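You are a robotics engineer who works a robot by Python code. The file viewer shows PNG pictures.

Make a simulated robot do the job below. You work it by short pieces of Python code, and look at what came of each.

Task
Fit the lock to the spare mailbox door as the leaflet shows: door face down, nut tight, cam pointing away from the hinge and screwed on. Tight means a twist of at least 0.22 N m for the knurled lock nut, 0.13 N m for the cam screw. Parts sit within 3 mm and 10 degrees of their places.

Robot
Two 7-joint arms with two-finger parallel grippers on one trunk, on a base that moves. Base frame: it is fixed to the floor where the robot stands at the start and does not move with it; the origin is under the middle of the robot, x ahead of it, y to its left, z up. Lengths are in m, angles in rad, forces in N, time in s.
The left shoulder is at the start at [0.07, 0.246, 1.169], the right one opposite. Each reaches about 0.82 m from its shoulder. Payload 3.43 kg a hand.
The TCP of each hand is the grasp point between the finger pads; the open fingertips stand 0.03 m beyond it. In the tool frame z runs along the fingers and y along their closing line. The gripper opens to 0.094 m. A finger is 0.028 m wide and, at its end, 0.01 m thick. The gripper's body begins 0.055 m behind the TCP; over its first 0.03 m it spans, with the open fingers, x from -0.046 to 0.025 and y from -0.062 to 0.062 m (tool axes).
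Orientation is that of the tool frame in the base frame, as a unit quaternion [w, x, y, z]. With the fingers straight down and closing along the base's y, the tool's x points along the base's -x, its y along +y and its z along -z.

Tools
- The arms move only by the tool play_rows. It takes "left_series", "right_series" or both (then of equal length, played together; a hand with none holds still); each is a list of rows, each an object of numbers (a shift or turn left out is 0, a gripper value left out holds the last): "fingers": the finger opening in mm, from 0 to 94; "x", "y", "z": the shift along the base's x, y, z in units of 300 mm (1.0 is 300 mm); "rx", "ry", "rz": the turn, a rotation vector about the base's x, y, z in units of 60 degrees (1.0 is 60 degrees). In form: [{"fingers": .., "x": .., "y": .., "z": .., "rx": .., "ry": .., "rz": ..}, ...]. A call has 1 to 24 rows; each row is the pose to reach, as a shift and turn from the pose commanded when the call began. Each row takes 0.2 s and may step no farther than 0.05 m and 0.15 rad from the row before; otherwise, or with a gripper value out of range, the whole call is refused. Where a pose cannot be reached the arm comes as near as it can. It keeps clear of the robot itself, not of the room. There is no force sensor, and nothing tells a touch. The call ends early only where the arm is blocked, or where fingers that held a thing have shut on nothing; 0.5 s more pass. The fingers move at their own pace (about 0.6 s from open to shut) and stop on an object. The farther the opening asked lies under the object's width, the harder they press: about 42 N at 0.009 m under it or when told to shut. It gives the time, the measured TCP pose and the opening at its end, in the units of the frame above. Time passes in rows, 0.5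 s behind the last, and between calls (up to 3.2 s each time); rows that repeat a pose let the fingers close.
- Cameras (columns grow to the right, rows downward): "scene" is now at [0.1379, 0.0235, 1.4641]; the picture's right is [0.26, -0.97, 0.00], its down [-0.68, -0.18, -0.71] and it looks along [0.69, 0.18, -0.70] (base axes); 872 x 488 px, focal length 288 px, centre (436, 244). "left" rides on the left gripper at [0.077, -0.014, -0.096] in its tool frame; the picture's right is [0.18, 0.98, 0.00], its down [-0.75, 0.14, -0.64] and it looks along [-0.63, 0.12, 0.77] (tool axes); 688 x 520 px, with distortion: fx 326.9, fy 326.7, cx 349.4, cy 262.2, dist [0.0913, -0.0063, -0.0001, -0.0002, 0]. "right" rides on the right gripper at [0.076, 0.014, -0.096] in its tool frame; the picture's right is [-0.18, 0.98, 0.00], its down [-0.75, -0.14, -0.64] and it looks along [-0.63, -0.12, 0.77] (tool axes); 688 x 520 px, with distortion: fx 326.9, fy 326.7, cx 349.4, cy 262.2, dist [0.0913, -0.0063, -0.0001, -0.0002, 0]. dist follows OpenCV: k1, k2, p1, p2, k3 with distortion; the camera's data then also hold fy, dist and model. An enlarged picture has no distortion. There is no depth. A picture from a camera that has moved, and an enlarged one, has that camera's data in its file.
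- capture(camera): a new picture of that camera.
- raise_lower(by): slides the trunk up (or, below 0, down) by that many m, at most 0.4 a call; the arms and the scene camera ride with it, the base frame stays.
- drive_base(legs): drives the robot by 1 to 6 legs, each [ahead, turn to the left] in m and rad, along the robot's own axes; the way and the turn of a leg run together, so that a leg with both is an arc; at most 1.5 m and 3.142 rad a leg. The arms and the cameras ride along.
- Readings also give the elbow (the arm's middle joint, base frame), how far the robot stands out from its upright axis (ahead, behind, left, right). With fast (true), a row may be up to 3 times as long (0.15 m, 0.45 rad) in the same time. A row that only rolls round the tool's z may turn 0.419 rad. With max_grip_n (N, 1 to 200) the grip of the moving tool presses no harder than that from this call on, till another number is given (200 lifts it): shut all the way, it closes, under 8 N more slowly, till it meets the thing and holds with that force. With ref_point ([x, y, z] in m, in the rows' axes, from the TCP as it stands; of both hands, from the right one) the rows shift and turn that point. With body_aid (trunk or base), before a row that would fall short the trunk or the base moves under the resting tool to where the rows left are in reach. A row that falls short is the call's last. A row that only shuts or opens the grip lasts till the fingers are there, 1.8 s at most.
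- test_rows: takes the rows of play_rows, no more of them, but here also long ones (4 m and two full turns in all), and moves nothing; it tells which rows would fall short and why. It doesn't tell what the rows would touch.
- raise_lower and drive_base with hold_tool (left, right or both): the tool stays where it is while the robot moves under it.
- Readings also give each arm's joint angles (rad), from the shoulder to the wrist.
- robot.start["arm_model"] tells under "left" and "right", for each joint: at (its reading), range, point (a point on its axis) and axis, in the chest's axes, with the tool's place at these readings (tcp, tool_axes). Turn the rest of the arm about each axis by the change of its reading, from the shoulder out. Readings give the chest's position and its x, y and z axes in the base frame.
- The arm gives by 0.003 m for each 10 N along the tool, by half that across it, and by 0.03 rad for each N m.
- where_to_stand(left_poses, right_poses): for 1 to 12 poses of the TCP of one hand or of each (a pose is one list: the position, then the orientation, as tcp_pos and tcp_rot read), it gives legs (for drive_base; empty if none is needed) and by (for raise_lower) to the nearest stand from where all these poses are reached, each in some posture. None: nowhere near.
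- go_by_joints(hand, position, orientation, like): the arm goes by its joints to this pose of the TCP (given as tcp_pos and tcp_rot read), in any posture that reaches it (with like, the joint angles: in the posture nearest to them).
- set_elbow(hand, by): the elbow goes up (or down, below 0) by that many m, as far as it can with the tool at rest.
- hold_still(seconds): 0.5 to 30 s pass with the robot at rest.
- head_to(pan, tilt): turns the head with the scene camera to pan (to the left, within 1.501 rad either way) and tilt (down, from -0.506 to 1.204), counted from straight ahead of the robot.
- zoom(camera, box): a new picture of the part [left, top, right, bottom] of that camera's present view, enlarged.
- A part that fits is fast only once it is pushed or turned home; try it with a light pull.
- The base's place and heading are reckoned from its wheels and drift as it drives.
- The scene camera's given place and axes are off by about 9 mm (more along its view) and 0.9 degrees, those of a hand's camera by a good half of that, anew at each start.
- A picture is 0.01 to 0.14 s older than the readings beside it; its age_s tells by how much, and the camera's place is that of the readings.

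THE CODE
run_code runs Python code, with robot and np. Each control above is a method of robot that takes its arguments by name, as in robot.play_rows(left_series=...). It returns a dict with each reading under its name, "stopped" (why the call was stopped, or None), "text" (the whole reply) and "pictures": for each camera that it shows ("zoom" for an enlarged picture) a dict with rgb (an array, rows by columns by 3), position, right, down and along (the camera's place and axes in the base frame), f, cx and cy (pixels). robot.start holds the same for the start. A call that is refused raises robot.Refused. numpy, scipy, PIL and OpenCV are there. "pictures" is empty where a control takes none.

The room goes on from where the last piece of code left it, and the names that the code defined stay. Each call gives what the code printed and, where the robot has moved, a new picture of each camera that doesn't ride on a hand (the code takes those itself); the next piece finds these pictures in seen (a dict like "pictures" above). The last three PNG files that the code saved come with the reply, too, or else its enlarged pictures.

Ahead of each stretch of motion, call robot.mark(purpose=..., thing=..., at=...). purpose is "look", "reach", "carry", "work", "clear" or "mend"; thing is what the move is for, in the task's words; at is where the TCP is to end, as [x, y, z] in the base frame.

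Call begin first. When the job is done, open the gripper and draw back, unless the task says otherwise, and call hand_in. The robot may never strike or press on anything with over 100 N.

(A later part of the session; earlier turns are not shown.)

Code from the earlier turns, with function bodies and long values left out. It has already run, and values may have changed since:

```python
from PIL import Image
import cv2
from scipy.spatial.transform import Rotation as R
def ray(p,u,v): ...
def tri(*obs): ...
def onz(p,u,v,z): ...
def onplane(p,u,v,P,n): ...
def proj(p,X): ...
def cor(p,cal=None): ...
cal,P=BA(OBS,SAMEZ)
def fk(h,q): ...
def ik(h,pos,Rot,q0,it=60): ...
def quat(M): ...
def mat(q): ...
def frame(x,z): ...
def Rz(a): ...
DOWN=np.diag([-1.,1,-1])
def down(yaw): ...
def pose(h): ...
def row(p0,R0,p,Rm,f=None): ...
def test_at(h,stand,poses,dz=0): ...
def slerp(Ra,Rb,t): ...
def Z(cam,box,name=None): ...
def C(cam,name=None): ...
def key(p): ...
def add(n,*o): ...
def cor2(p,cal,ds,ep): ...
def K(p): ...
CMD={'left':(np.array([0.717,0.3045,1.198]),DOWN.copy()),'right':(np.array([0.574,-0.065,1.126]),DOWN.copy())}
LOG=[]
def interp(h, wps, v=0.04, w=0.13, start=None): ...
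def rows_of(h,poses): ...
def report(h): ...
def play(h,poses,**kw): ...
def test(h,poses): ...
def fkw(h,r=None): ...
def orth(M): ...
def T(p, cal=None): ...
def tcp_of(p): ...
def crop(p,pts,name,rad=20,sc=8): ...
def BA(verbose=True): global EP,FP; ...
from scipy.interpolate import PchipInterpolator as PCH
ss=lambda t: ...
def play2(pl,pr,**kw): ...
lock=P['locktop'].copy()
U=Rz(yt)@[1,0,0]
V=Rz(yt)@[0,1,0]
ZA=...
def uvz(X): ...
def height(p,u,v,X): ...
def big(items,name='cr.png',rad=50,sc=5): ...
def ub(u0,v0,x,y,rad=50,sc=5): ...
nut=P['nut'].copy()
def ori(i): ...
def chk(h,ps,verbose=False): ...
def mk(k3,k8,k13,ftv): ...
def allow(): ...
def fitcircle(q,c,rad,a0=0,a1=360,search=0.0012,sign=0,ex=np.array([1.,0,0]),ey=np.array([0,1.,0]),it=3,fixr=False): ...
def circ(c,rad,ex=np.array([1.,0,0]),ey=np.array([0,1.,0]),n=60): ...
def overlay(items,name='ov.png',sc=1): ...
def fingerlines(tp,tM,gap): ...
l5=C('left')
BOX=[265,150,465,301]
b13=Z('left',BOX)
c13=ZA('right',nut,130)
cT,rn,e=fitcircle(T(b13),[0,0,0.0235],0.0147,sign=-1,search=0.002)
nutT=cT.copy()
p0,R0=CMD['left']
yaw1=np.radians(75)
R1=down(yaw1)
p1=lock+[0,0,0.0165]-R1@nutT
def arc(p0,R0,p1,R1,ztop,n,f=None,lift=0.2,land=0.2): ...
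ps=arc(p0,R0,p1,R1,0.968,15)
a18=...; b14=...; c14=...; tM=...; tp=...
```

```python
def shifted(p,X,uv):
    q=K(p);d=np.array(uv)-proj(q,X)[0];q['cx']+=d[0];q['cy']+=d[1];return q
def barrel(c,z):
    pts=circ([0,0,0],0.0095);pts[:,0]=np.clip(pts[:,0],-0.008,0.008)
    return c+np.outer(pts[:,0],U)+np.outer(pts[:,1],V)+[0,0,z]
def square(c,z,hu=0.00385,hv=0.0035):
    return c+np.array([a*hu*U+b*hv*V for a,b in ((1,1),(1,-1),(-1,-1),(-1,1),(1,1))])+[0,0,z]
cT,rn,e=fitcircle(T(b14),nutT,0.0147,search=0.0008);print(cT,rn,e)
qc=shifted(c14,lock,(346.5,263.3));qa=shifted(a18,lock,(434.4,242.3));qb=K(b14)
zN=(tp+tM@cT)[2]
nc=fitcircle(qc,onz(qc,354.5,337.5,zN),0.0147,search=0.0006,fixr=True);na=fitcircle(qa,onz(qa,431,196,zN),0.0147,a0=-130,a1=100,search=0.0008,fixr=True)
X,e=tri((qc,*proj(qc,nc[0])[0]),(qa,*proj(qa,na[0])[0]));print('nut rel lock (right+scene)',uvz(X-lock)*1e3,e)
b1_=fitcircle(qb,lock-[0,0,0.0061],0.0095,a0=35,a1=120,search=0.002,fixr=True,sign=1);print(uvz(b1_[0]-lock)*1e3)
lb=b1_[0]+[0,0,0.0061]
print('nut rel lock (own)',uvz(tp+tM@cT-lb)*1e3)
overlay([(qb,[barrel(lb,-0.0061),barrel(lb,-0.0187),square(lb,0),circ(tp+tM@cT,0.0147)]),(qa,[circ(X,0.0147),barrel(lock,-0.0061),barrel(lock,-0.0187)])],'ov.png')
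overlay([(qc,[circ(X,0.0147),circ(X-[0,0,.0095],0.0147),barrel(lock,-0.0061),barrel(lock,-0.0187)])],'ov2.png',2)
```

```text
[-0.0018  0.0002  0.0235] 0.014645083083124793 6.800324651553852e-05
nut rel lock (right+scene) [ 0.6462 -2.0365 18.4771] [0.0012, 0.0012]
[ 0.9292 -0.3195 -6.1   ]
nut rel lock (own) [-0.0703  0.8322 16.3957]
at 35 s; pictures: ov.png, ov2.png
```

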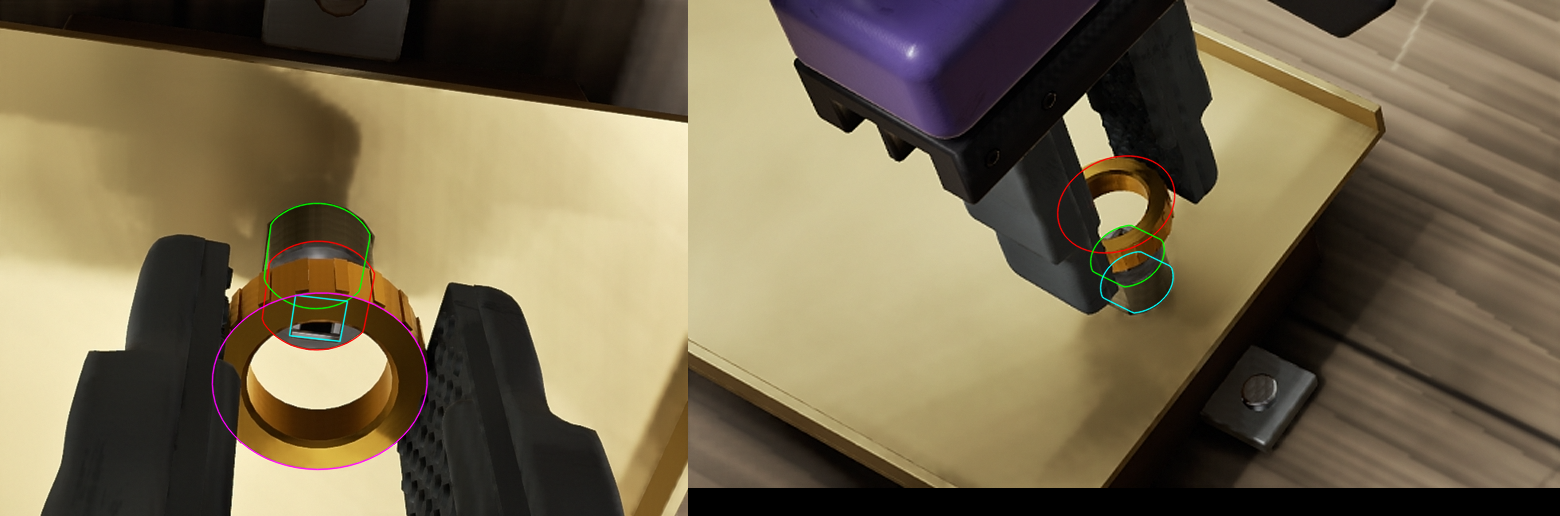

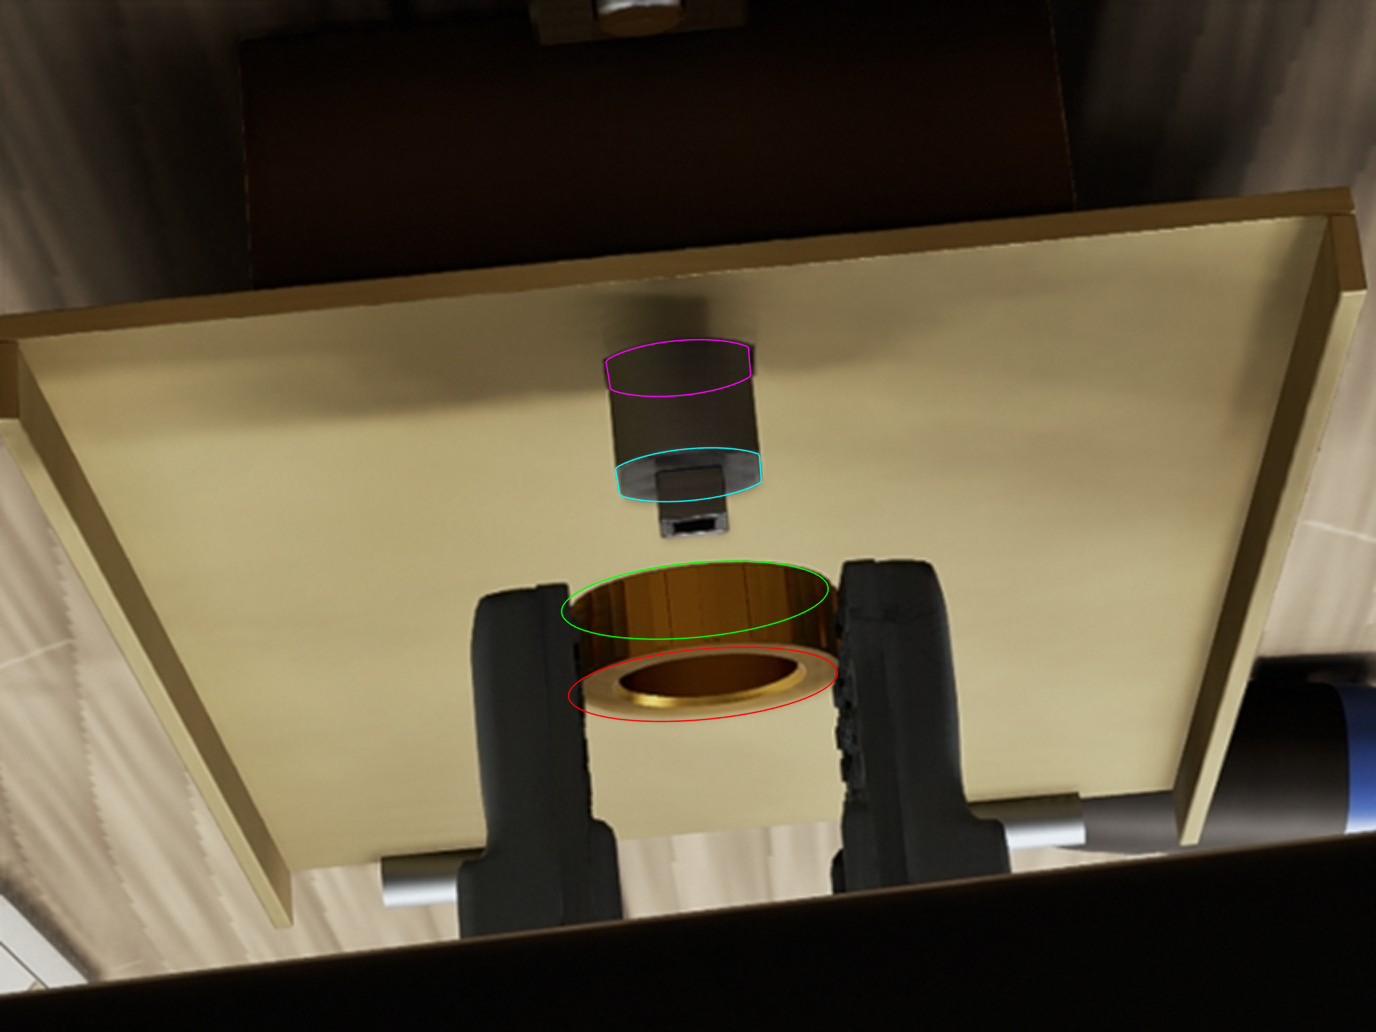

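```python
qb2=dict(qb);qb2['position']=qb['position']-(lb-lock)
uvN=proj(qb,tp+tM@cT)[0]
X,e=tri((qc,354.3,341.0),(qb2,*uvN));print(uvz(X-lock)*1e3,e)
def sub(q,X,rad):
    u,v=np.round(proj(q,X)[0]).astype(int);q=dict(q);x0=max(0,u-rad);y0=max(0,v-rad);q['rgb']=q['rgb'][y0:v+rad,x0:u+rad];q['cx']-=x0;q['cy']-=y0;return q
cv_=[circ(X,0.0147),circ(X,0.0105),circ(X-[0,0,.0095],0.0147),barrel(lock,-0.0187)]
overlay([(sub(qa,lock,100),cv_),(sub(qc,lock,110),cv_)],'ov.png',3)
```

```text
[ 0.0002 -0.1125 17.7707] [0.0001, 0.0001]
at 35 s; pictures: ov.png
```

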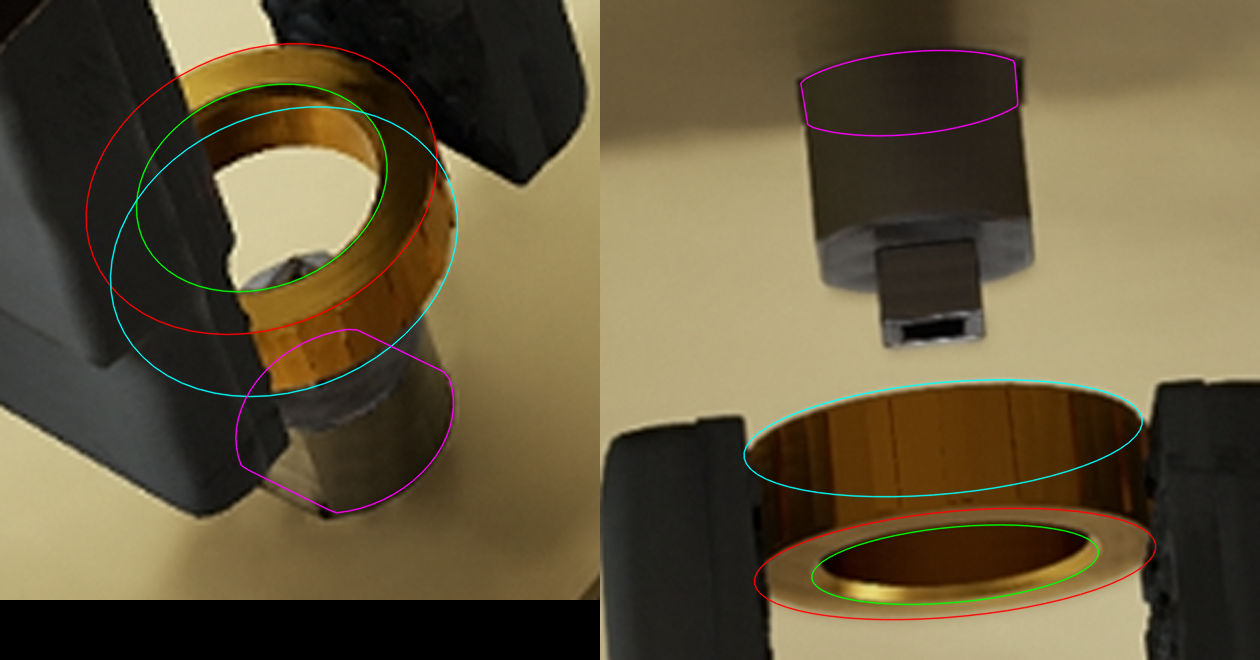

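```python
def nutmeas(show=True,guess=0.0):
    pb=Z('left',[255,110,475,276]);pc=ZA('right',lock,100);pa=ZA('scene',lock,100)
    return pb,pc,pa
p0,R0=CMD['left'];ZREF=p0[2]-0.0178  # commanded z at which the nut's top is level with the lock's top
dd=V*0.0001
r=play('left',[(p0+dd+[0,0,-z],R0,None) for z in (0.006,0.011,0.014,0.016,0.0175)])
pb,pc,pa=nutmeas();print(tcp_of(pb)[0]-CMD['left'][0],fkw('left')[0]-CMD['left'][0],fkw('left',LOG[-2][2])[0]-LOG[-2][1][0])
print(fitcircle(T(pb),nutT,0.0147,search=0.0008))
X=lock+[0,0,CMD['left'][0][2]-ZREF]
def reg(p,pref,qref,X,rad=40):
    # align new picture p to reference picture by a template round world point X
    q=K(p);u,v=proj(qref,X)[0];u2,v2=proj(q,X)[0];s=p['f']/pref['f']
    def patch(im,u,v,s,r):
        M=np.array([[1/s,0,r-u/s],[0,1/s,r-v/s]]);g=cv2.cvtColor(np.ascontiguousarray(im),cv2.COLOR_RGB2GRAY).astype(np.float32)
        g=cv2.warpAffine(g,M,(2*r+1,2*r+1),flags=cv2.INTER_CUBIC,borderMode=cv2.BORDER_REPLICATE)
        g=np.log(np.clip(g,0,255)+10);return cv2.GaussianBlur(g,(0,0),1)-cv2.GaussianBlur(g,(0,0),4)
    A=patch(pref['rgb'],u,v,1,rad);B=patch(p['rgb'],u2,v2,s,rad+15)
    m=cv2.matchTemplate(B,A,cv2.TM_CCOEFF_NORMED);j,i=np.unravel_index(np.argmax(m[1:-1,1:-1]),(29,29));j+=1;i+=1
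    dx=i-15+0.5*(m[j,i-1]-m[j,i+1])/(m[j,i-1]-2*m[j,i]+m[j,i+1]);dy=j-15+0.5*(m[j-1,i]-m[j+1,i])/(m[j-1,i]-2*m[j,i]+m[j+1,i])
    q['cx']+=dx*s;q['cy']+=dy*s;print('reg',p['cam'],round(dx,1),round(dy,1),round(float(m[j,i]),2));return q
QC0,QA0=qc,qa
bolt=onz(qa,571.5,388.5,0.868)
def RC(p): return reg(p,c14,QC0,P['jtnr'])
def RA(p): return reg(p,a18,QA0,bolt,55)
qc=RC(pc);qa=RA(pa)
cv_=[circ(X,0.0147),circ(X,0.0105),circ(X-[0,0,.009],0.0147),barrel(lock,-0.0187)]
overlay([(sub(qa,lock,100),cv_),(sub(qc,lock,110),cv_)],'ov.png',3);Image.fromarray(pb['rgb']).save('pb.png')
```

```text
left t 35.8 stop None tcp [0.6569 0.2918 0.937 ] err mm [1.1 0.9 0.1] mrad [-2.4  3.2 -3.6] gap 0.0279 q [1.461, 1.257, 1.562, 2.084, -1.093, -1.799, 2.691] chest [0.2252, 0.0027, 1.1707]
[0.0022 0.0023 0.001 ] [0.0005 0.0011 0.0008] [ 0.0006 -0.0001 -0.0001]
(array([-0.0018,  0.0002,  0.0235]), np.float64(0.014663586534246806), 8.653498321952759e-05)
reg right 3.2 4.1 0.98
reg scene -1.5 -1.6 0.93
at 36 s; pictures: scene, ov.png, pb.png
```

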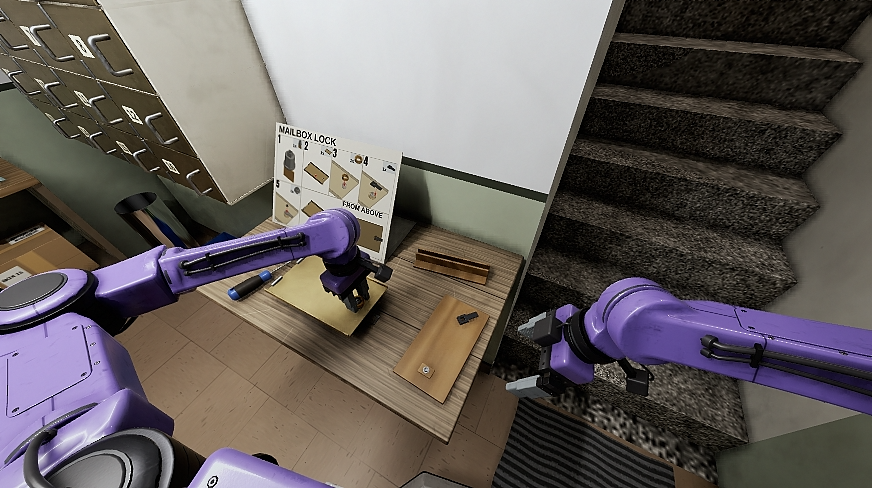

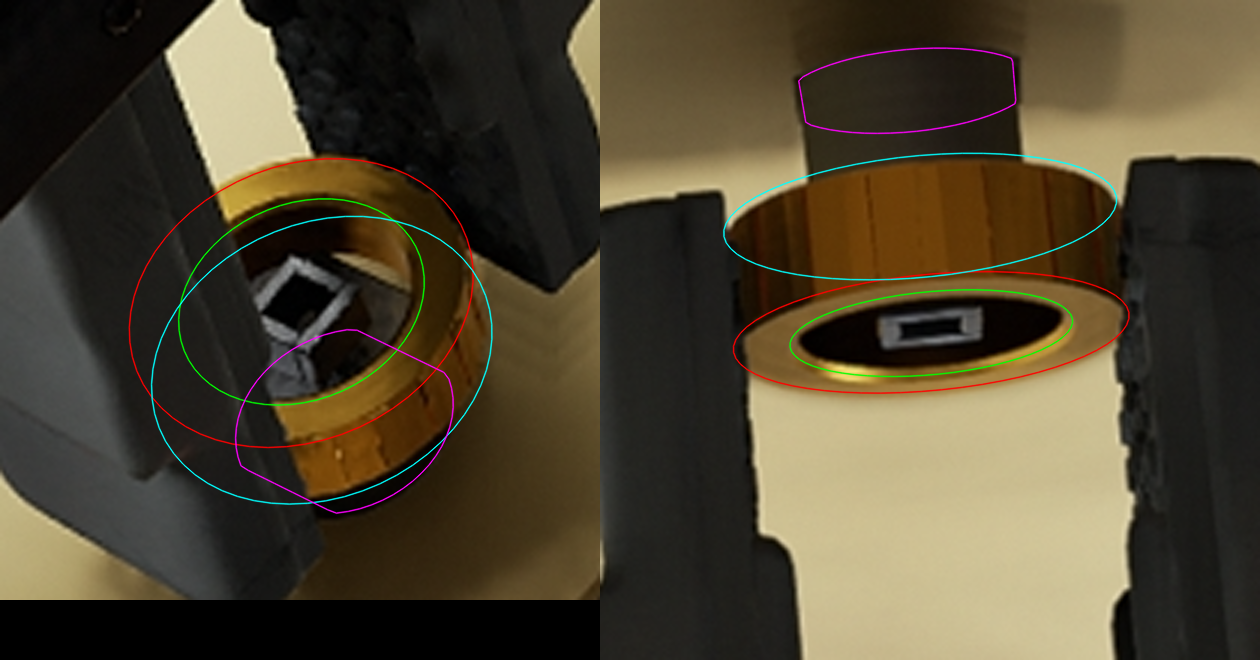

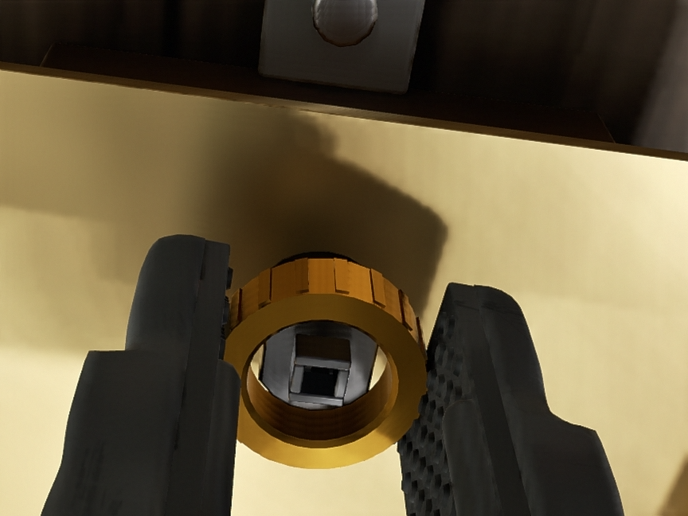

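```python
def nutshow():
    global pb,pc,pa,qc,qa
    pb,pc,pa=nutmeas();print('cam-cmd',tcp_of(pb)[0]-CMD['left'][0],'fk-cmd',fkw('left')[0]-CMD['left'][0])
    print('rot cam',R.from_matrix(tcp_of(pb)[1]@CMD['left'][1].T).as_rotvec()*1e3,'rot fk',R.from_matrix(fkw('left')[1]@CMD['left'][1].T).as_rotvec()*1e3)
    print(fitcircle(T(pb),nutT,0.0147,search=0.0008))
    X=lock+[0,0,CMD['left'][0][2]-ZREF];print('cmd nut top rel lock',CMD['left'][0][2]-ZREF)
    qc=RC(pc);qa=RA(pa)
    cv_=[circ(X,0.0147),circ(X,0.0105),circ(X-[0,0,.009],0.0147),barrel(lock,-0.0187),square(lock,0)]
    overlay([(sub(qa,lock,100),cv_),(sub(qc,lock,110),cv_)],'ov.png',3);Image.fromarray(pb['rgb']).save('pb.png')
p0,R0=CMD['left']
r=play('left',[(p0+[0,0,-z],R0,None) for z in (0.0015,0.003,0.004)])
nutshow()
```

```text
left t 36.8 stop None tcp [0.6561 0.2902 0.9341] err mm [ 0.3 -0.7  1.2] mrad [-2.4  3.2 -3.6] gap 0.0279 q [1.44, 1.255, 1.583, 2.086, -1.096, -1.803, 2.697] chest [0.2254, 0.0013, 1.1673]
cam-cmd [0.0005 0.0011 0.0019] fk-cmd [ 0.0004 -0.0019  0.0008]
rot cam [-0.6788  1.3505 -3.9936] rot fk [-1.5134  1.4599 -3.4079]
(array([-0.0018,  0.0002,  0.0235]), np.float64(0.014662343239231266), 8.323716500392014e-05)
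cmd nut top rel lock -0.0036999999999999256
reg right 3.4 4.1 0.98
reg scene -1.6 -1.4 0.84
at 37 s; pictures: scene, ov.png, pb.png
```

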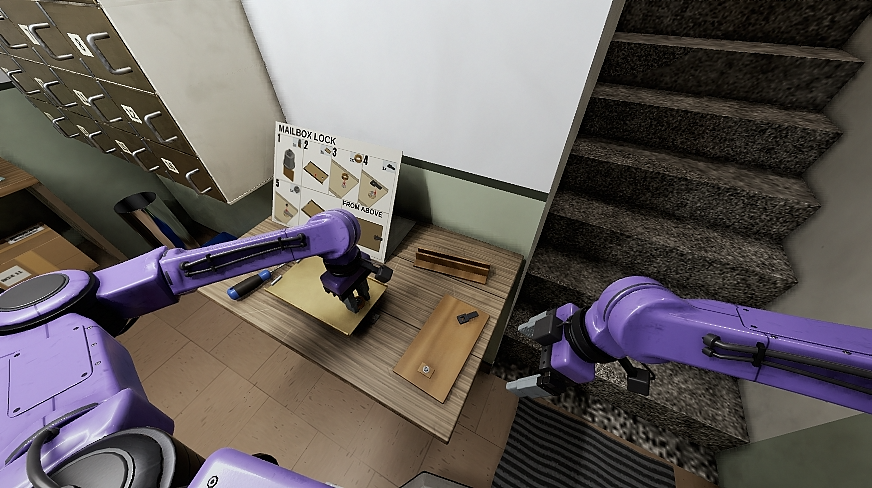

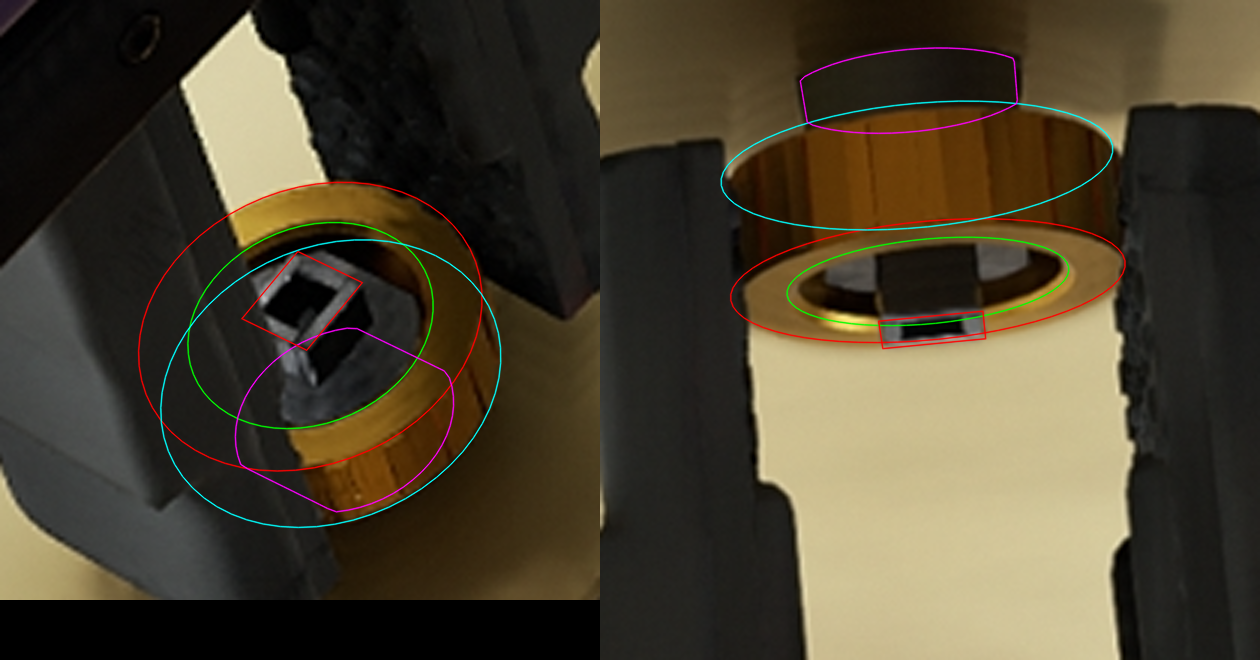

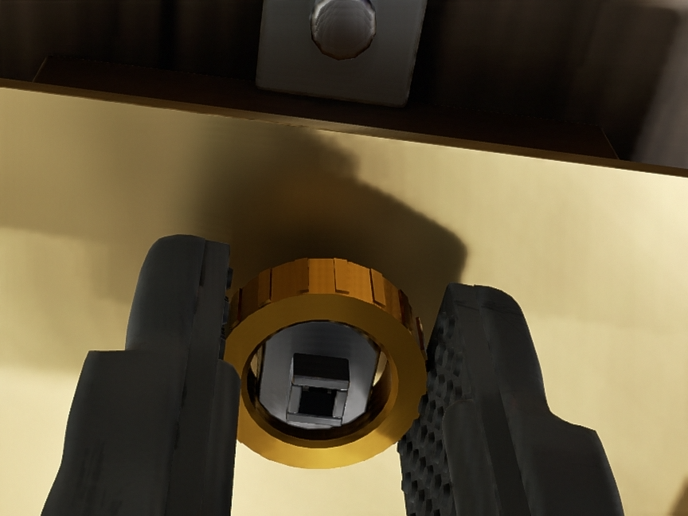

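```python
p0,R0=CMD['left']
r=play('left',[(p0+U*0.00015+[0,0,-z],R0,None) for z in (0.0015,0.003,0.0043)])
nutshow()
```

```text
left t 37.6 stop None tcp [0.6557 0.2898 0.9314] err mm [-0.2 -1.   2.8] mrad [-0.  -0.  -3.6] gap 0.0279 q [1.436, 1.253, 1.58, 2.082, -1.105, -1.796, 2.691] chest [0.2241, 0.0013, 1.1679]
cam-cmd [0.0005 0.0008 0.0016] fk-cmd [-0.0001 -0.0013  0.0034]
rot cam [-2.084   1.6441 -3.3087] rot fk [ 0.0093  0.037  -4.7589]
(array([-0.0018,  0.0002,  0.0235]), np.float64(0.01468650806822527), 6.526830183806696e-05)
cmd nut top rel lock -0.007999999999999896
reg right 4.6 5.3 0.96
reg scene -1.5 -1.7 0.84
at 38 s; pictures: scene, ov.png, pb.png
```

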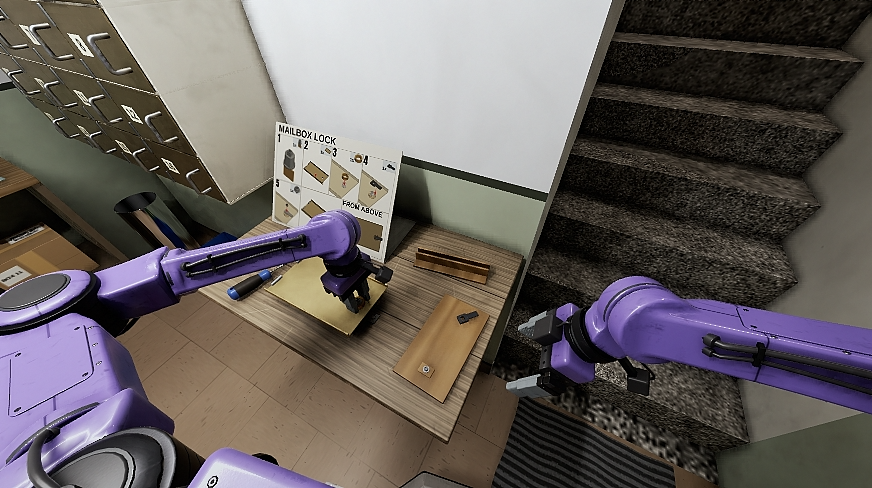

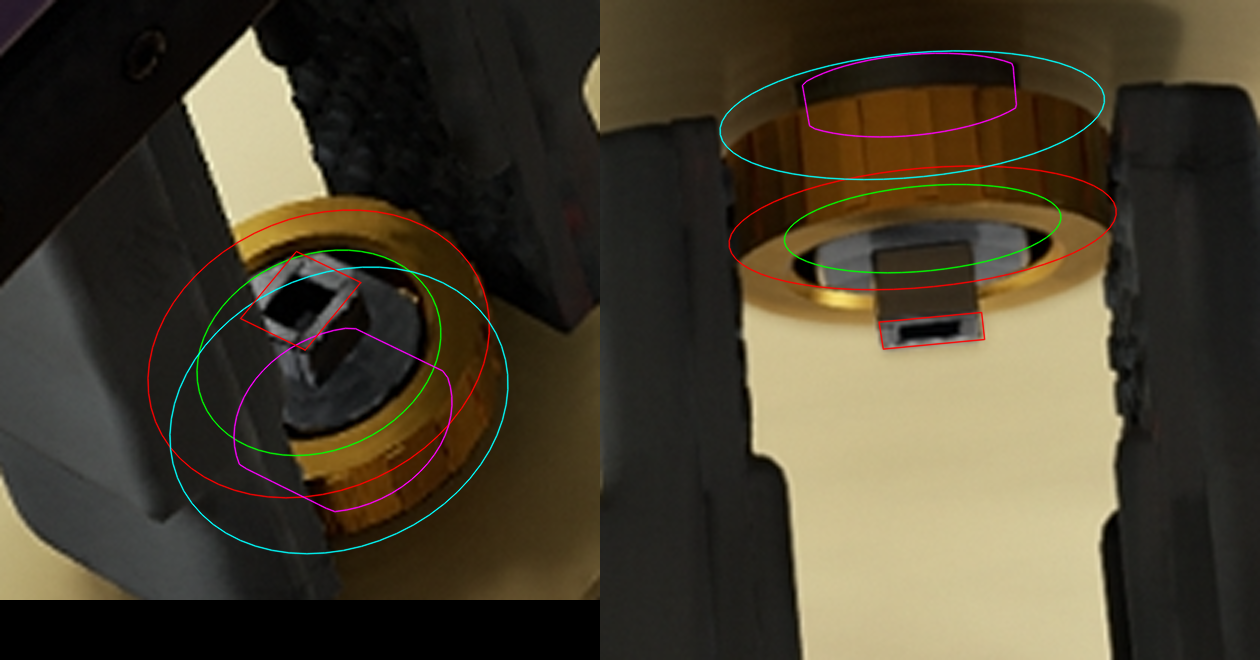

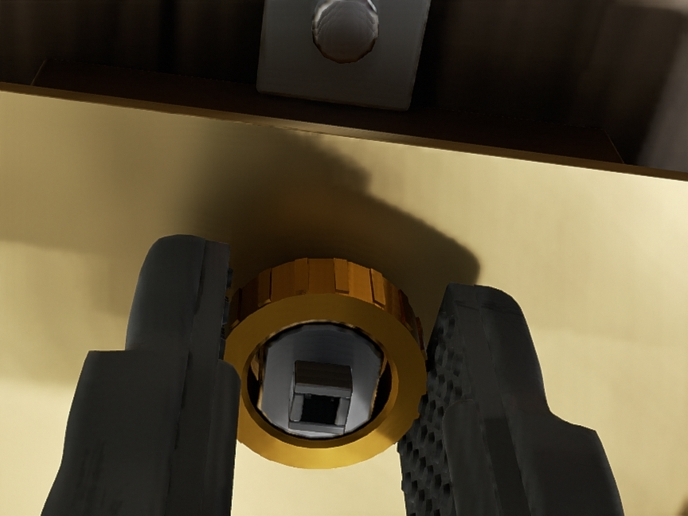

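```python
def turn(ang,dz,ptT,step=0.35,f=None,start=None):
    p0,R0=start or CMD['left'];c=p0+R0@ptT;n=max(1,int(np.ceil(abs(ang)/step-1e-9)));out=[]
    for i in range(1,n+1):
        M=Rz(ang*i/n)@R0;out.append((c+[0,0,dz*i/n]-M@ptT,M,f))
    return out
nutT=np.array([-0.0018,0.0001,0.0235])
robot.mark(purpose='work',thing='knurled lock nut',at=[float(lock[0]),float(lock[1]),0.927])
ps=turn(-np.pi,-0.0003,nutT)
try:
    r=play('left',ps)
except robot.Refused as e:
    print('refused',e);ps=turn(-np.pi,-0.0003,nutT,0.145);r=play('left',ps)
allow();nutshow()
```

```text
left t 40.1 stop None tcp [0.6559 0.2924 0.9306] err mm [-0.7 -2.   2.3] mrad [-3.2 -2.4  6.4] gap 0.0278 q [1.227, 1.251, 1.799, 2.079, -1.122, -1.859, -0.426] chest [0.2239, 0.0014, 1.1689]
["left joints allow a turn about the tool's z of: [2.618, -3.491]"]
cam-cmd [-0.0004 -0.0005  0.0021] fk-cmd [-0.0007 -0.0021  0.0016]
rot cam [-0.313  -3.228   5.8077] rot fk [-1.0412 -2.0682  4.6329]
(array([-0.0023,  0.0003,  0.0235]), np.float64(0.014740989364672077), 7.021971553713893e-05)
cmd nut top rel lock -0.008299999999999863
reg right 3.7 5.0 0.98
reg scene -1.1 -1.7 0.85
at 40 s; pictures: scene, ov.png, pb.png
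```

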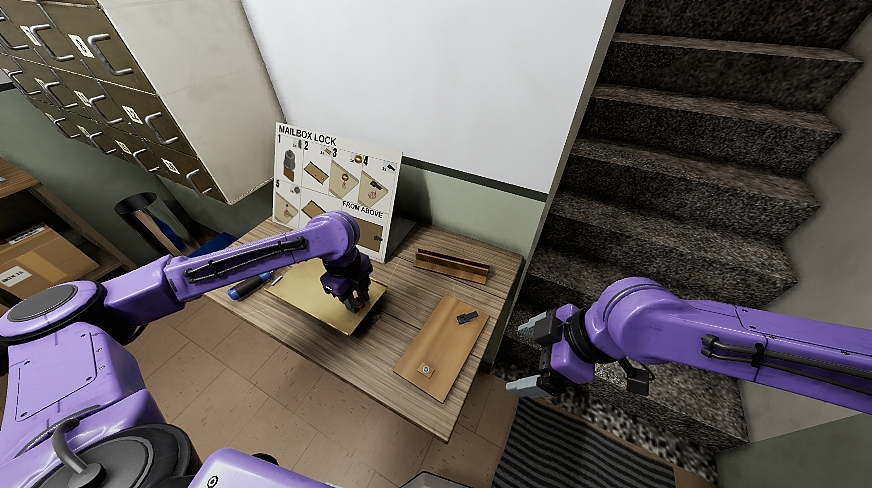

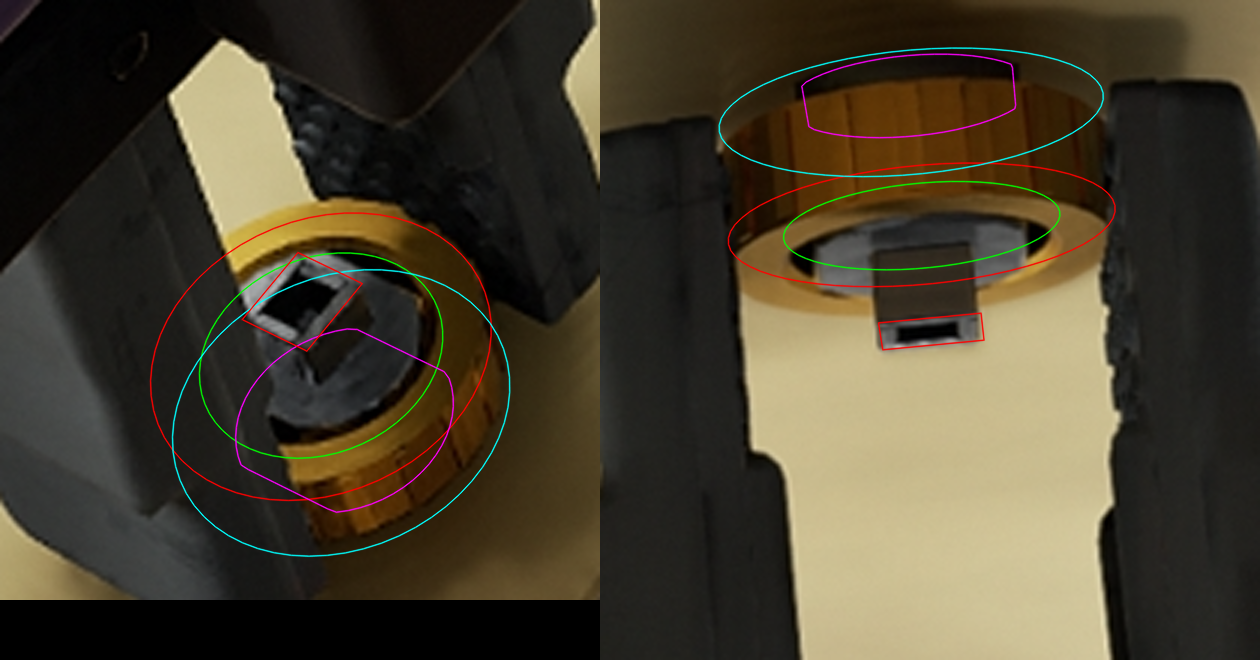

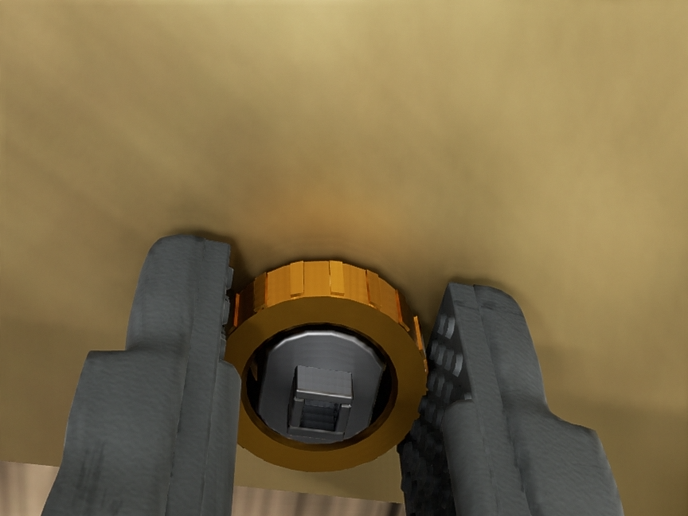

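```python
r=play('left',turn(-2.42,0.0,nutT,0.35))
allow();nutshow()
```

```text
left t 41.9 stop None tcp [0.6569 0.291  0.9307] err mm [-0.3 -0.   2.4] mrad [ 0.6 -2.8  1. ] gap 0.0278 q [1.1, 1.234, 1.943, 2.08, -1.122, -1.916, -2.822] chest [0.2259, 0.0019, 1.1667]
["left joints allow a turn about the tool's z of: [0.175, -5.934]"]
cam-cmd [0.0007 0.0001 0.0017] fk-cmd [ 0.0013 -0.0001  0.0006]
rot cam [-2.6978 -1.7662  0.3577] rot fk [-1.8441 -3.8822  2.0624]
(array([-0.0023,  0.0002,  0.0235]), np.float64(0.014749861801676584), 9.058868669570112e-05)
cmd nut top rel lock -0.008299999999999863
reg right -2.7 6.1 0.95
reg scene -1.7 -1.6 0.88
at 42 s; pictures: scene, ov.png, pb.png
```

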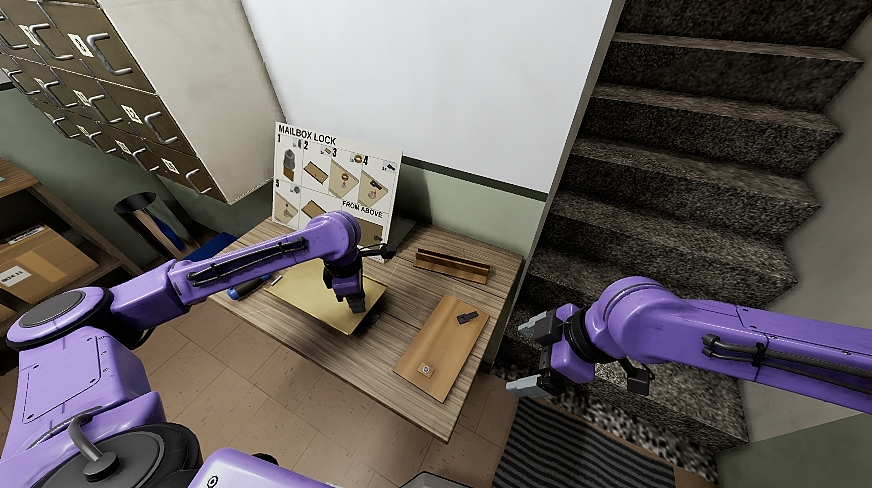

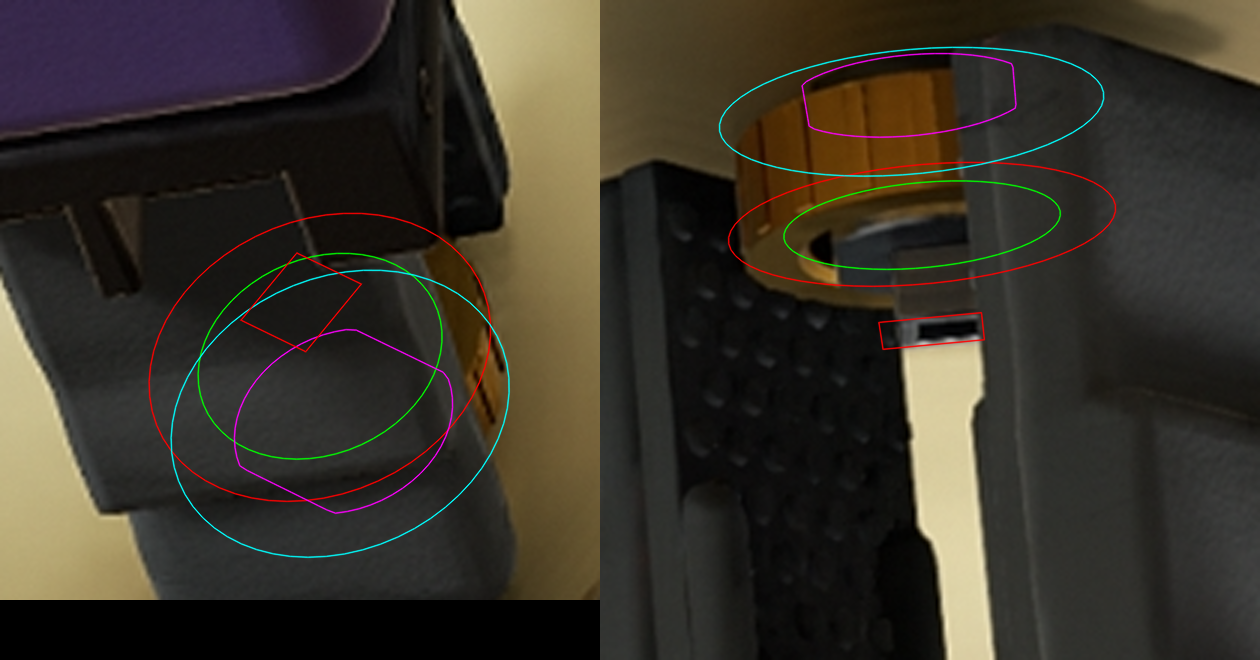

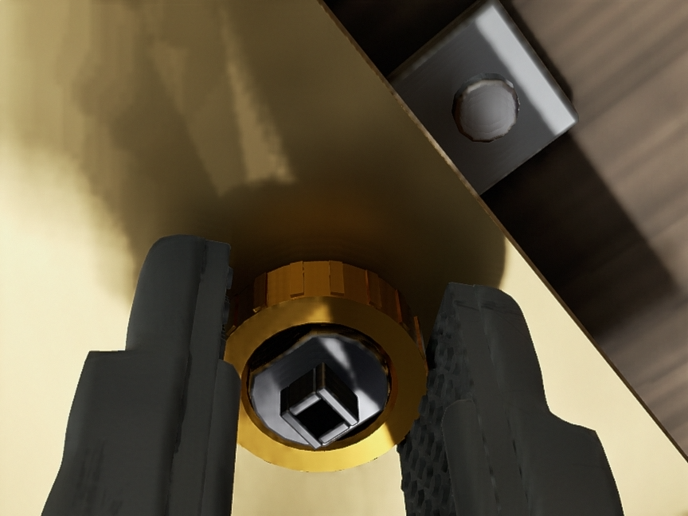

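```python
p0,R0=CMD['left'];AX=p0+R0@np.array([-0.0018,0.0001,0])
def rewind(ang,pend,f=38,step=0.41):
    p0,R0=CMD['left'];n=int(np.ceil(ang/step));out=[(p0,R0,f)]
    for i in range(1,n+1): out.append((p0+(pend-p0)*i/n,Rz(ang*i/n)@R0,f))
    return out
def rows_of(h,poses):
    # keeps the rotation vector continuous past half a turn
    p0,R0=CMD[h];rows=[];prev=np.zeros(3)
    for q in poses:
        r_=row(p0,R0,*q);w=np.array([r_['rx'],r_['ry'],r_['rz']])*np.radians(60);a=np.linalg.norm(w)
        if a>1e-9:
            w=min([w*(a+k*2*np.pi)/a for k in (-1,0,1)],key=lambda x:np.linalg.norm(x-prev))
        prev=w;r_['rx'],r_['ry'],r_['rz']=[float(x) for x in w/np.radians(60)];rows.append(r_)
    return rows
ps=rewind(5.6,AX+[0,0,0.0004])
print(test('left',ps))
r=play('left',ps);allow()
def nutopen(ztop):
    global pb,pc,pa,qc,qa
    pb,pc,pa=nutmeas();qc=RC(pc);qa=RA(pa)
    zT=0.0235+(CMD['left'][0][2]-ZREF)+0.0003-ztop
    c=fitcircle(T(pb),[0,0,zT],0.0147,search=0.002,it=4);print('nut in tool',c)
    X=lock+[0,0,ztop]
    cv_=[circ(X,0.0147),circ(X,0.0105),circ(X-[0,0,.009],0.0147),barrel(lock,-0.0187),square(lock,0)]
    overlay([(sub(qa,lock,100),cv_),(sub(qc,lock,110),cv_)],'ov.png',3);overlay([(T(pb),[circ(c[0],c[1])])],'pb.png')
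    return c[0]
c=nutopen(-0.0065)
```

```text
every row is in reach
left t 45.7 stop None tcp [0.6556 0.2918 0.9284] err mm [-0.7 -0.8 -0.3] mrad [0.6 5.6 0.8] gap 0.038 q [1.428, 1.255, 1.58, 2.077, -1.11, -1.792, 2.728] chest [0.2245, 0.0009, 1.1686]
["left joints allow a turn about the tool's z of: [5.76, -0.175]"]
reg right -12.2 7.0 0.95
reg scene -1.2 -1.7 0.87
nut in tool (array([ 0.    , -0.0007,  0.0224]), np.float64(0.014677572844927952), 6.156534374849882e-05)
at 46 s; pictures: scene, ov.png, pb.png
```

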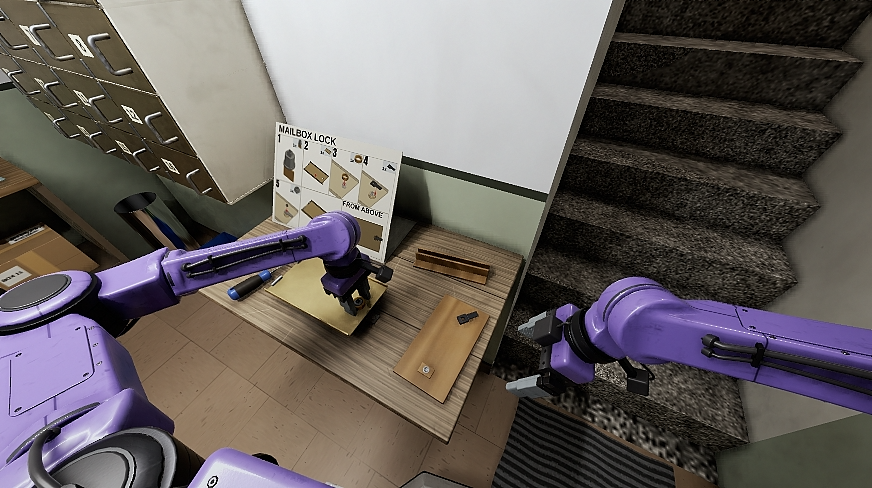

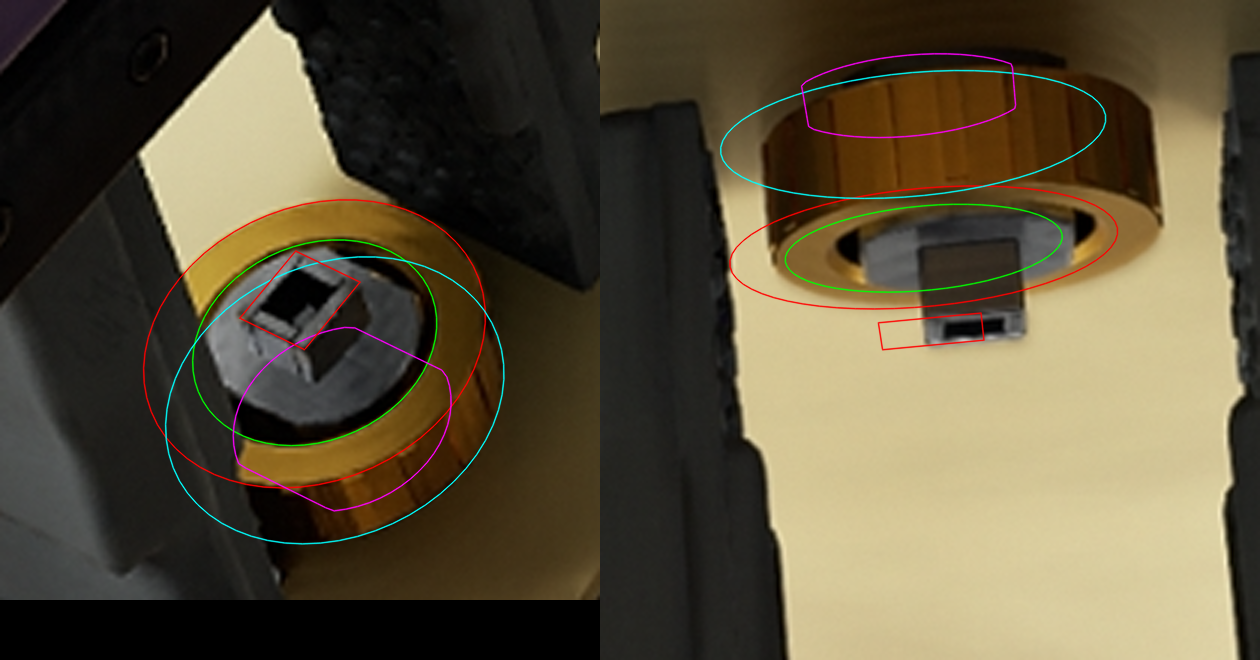

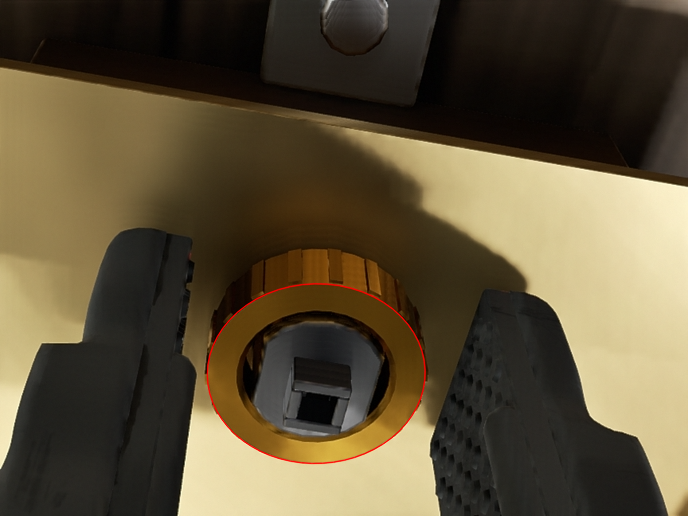

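```python
Image.fromarray(pc['rgb']).save('pc.png')
a19=ZA('scene',lock+V*0.08-U*0.06,190,'a19.png')
def dooryaw(p,uv1,uv2,z=0.8958):
    a=onz(K(p),*uv1,z);b=onz(K(p),*uv2,z);d=b-a;return (np.degrees(np.arctan2(d@V,d@U))+45)%90-45
print(dooryaw(b14,(0,28),(687,122)),dooryaw(pb,(0,67),(687,185)))
def RC(p): return reg(p,c14,QC0,P['jtfr']-[0,0,0.027],25)
qc=RC(pc);X=lock+[0,0,-0.0065]
cv_=[circ(X,0.0147),circ(X,0.0105),circ(X-[0,0,.009],0.0147),barrel(lock,-0.0187),square(lock,0)]
overlay([(sub(qc,lock,110),cv_)],'ov.png',3)
```

```text
-0.2204565717942728 -0.14350898063079853
reg right 2.2 6.2 0.82
at 46 s; pictures: pc.png, a19.png, ov.png
```

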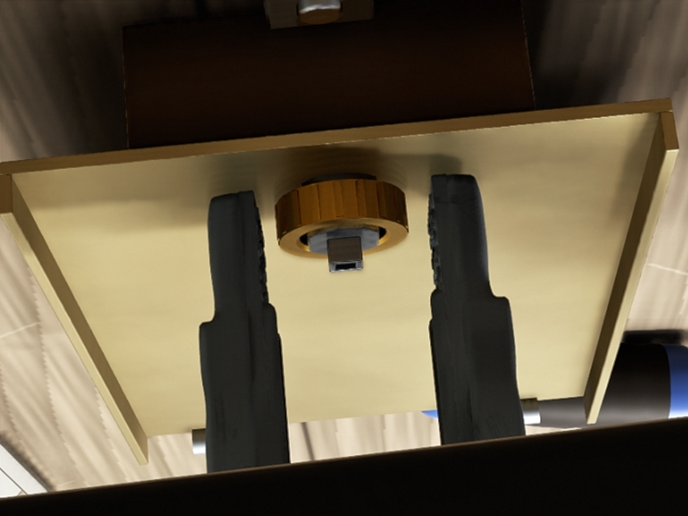

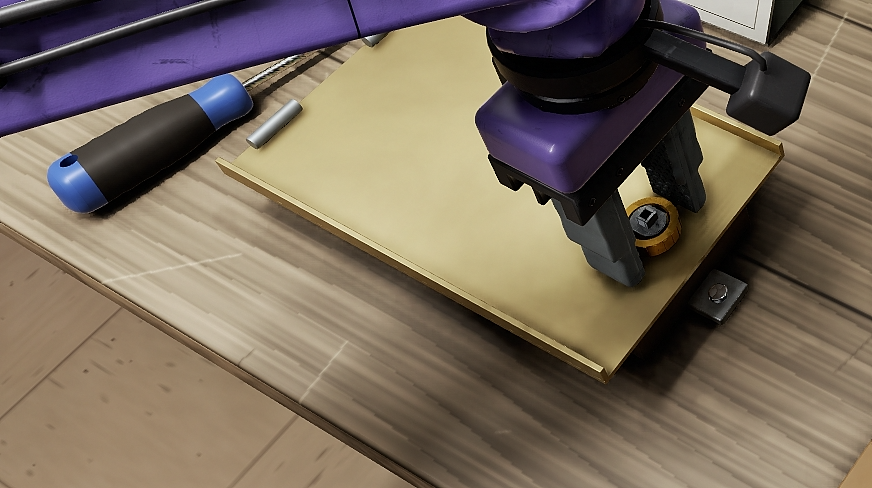

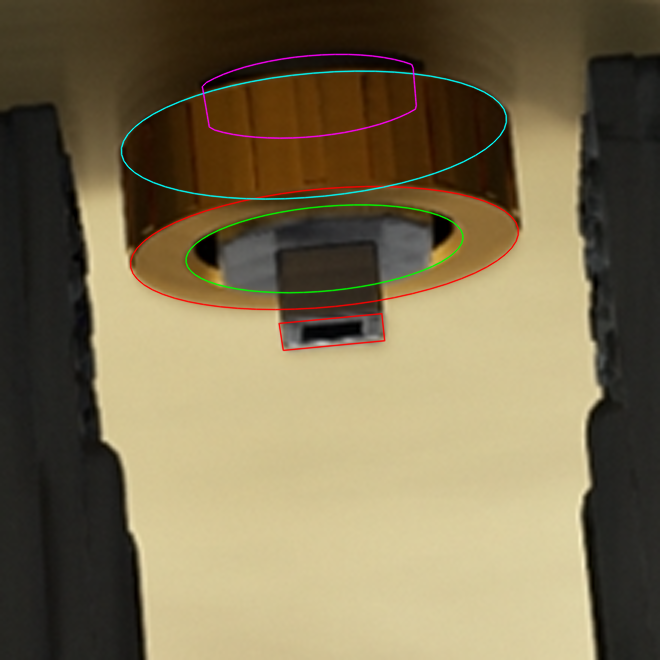

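```python
def stroke(ang,dz,shiftT=(0,0,0),step=0.375):
    p0,R0=CMD['left'];p1=p0+R0@np.array(shiftT,float)
    pre=[(p1,R0,None)] if np.linalg.norm(shiftT)>0 else []
    return pre+[(p1,R0,0)]+turn(ang,dz,np.zeros(3),step,start=(p1,R0))
r=play('left',stroke(-5.6,-0.0013,(0,-0.0006,0)));allow()
pe=Z('left',[255,110,475,276],'pe.png')
r=play('left',rewind(5.6,CMD['left'][0]+[0,0,0.0005]));allow()
c=nutopen(-0.0078)
```

```text
left t 50.4 stop None tcp [0.6568 0.2922 0.9289] err mm [-0.1 -0.3  1.5] mrad [-2.3  3.8 -3.4] gap 0.0279 q [1.098, 1.239, 1.939, 2.077, -1.122, -1.909, -2.836] chest [0.2245, 0.0009, 1.1682]
["left joints allow a turn about the tool's z of: [0.175, -5.934]"]
left t 54.2 stop None tcp [0.6566 0.2919 0.9285] err mm [-0.3 -0.6  0.6] mrad [-0.6  7.2  3.6] gap 0.0379 q [1.438, 1.253, 1.566, 2.073, -1.11, -1.787, 2.724] chest [0.2251, 0.0014, 1.1682]
["left joints allow a turn about the tool's z of: [5.76, -0.175]"]
reg right 2.5 6.0 0.79
reg scene -1.9 -1.9 0.91
nut in tool (array([-0.0008, -0.0005,  0.0229]), np.float64(0.014784336015130092), 5.6328321953470414e-05)
at 54 s; pictures: scene, pe.png, ov.png, pb.png
```

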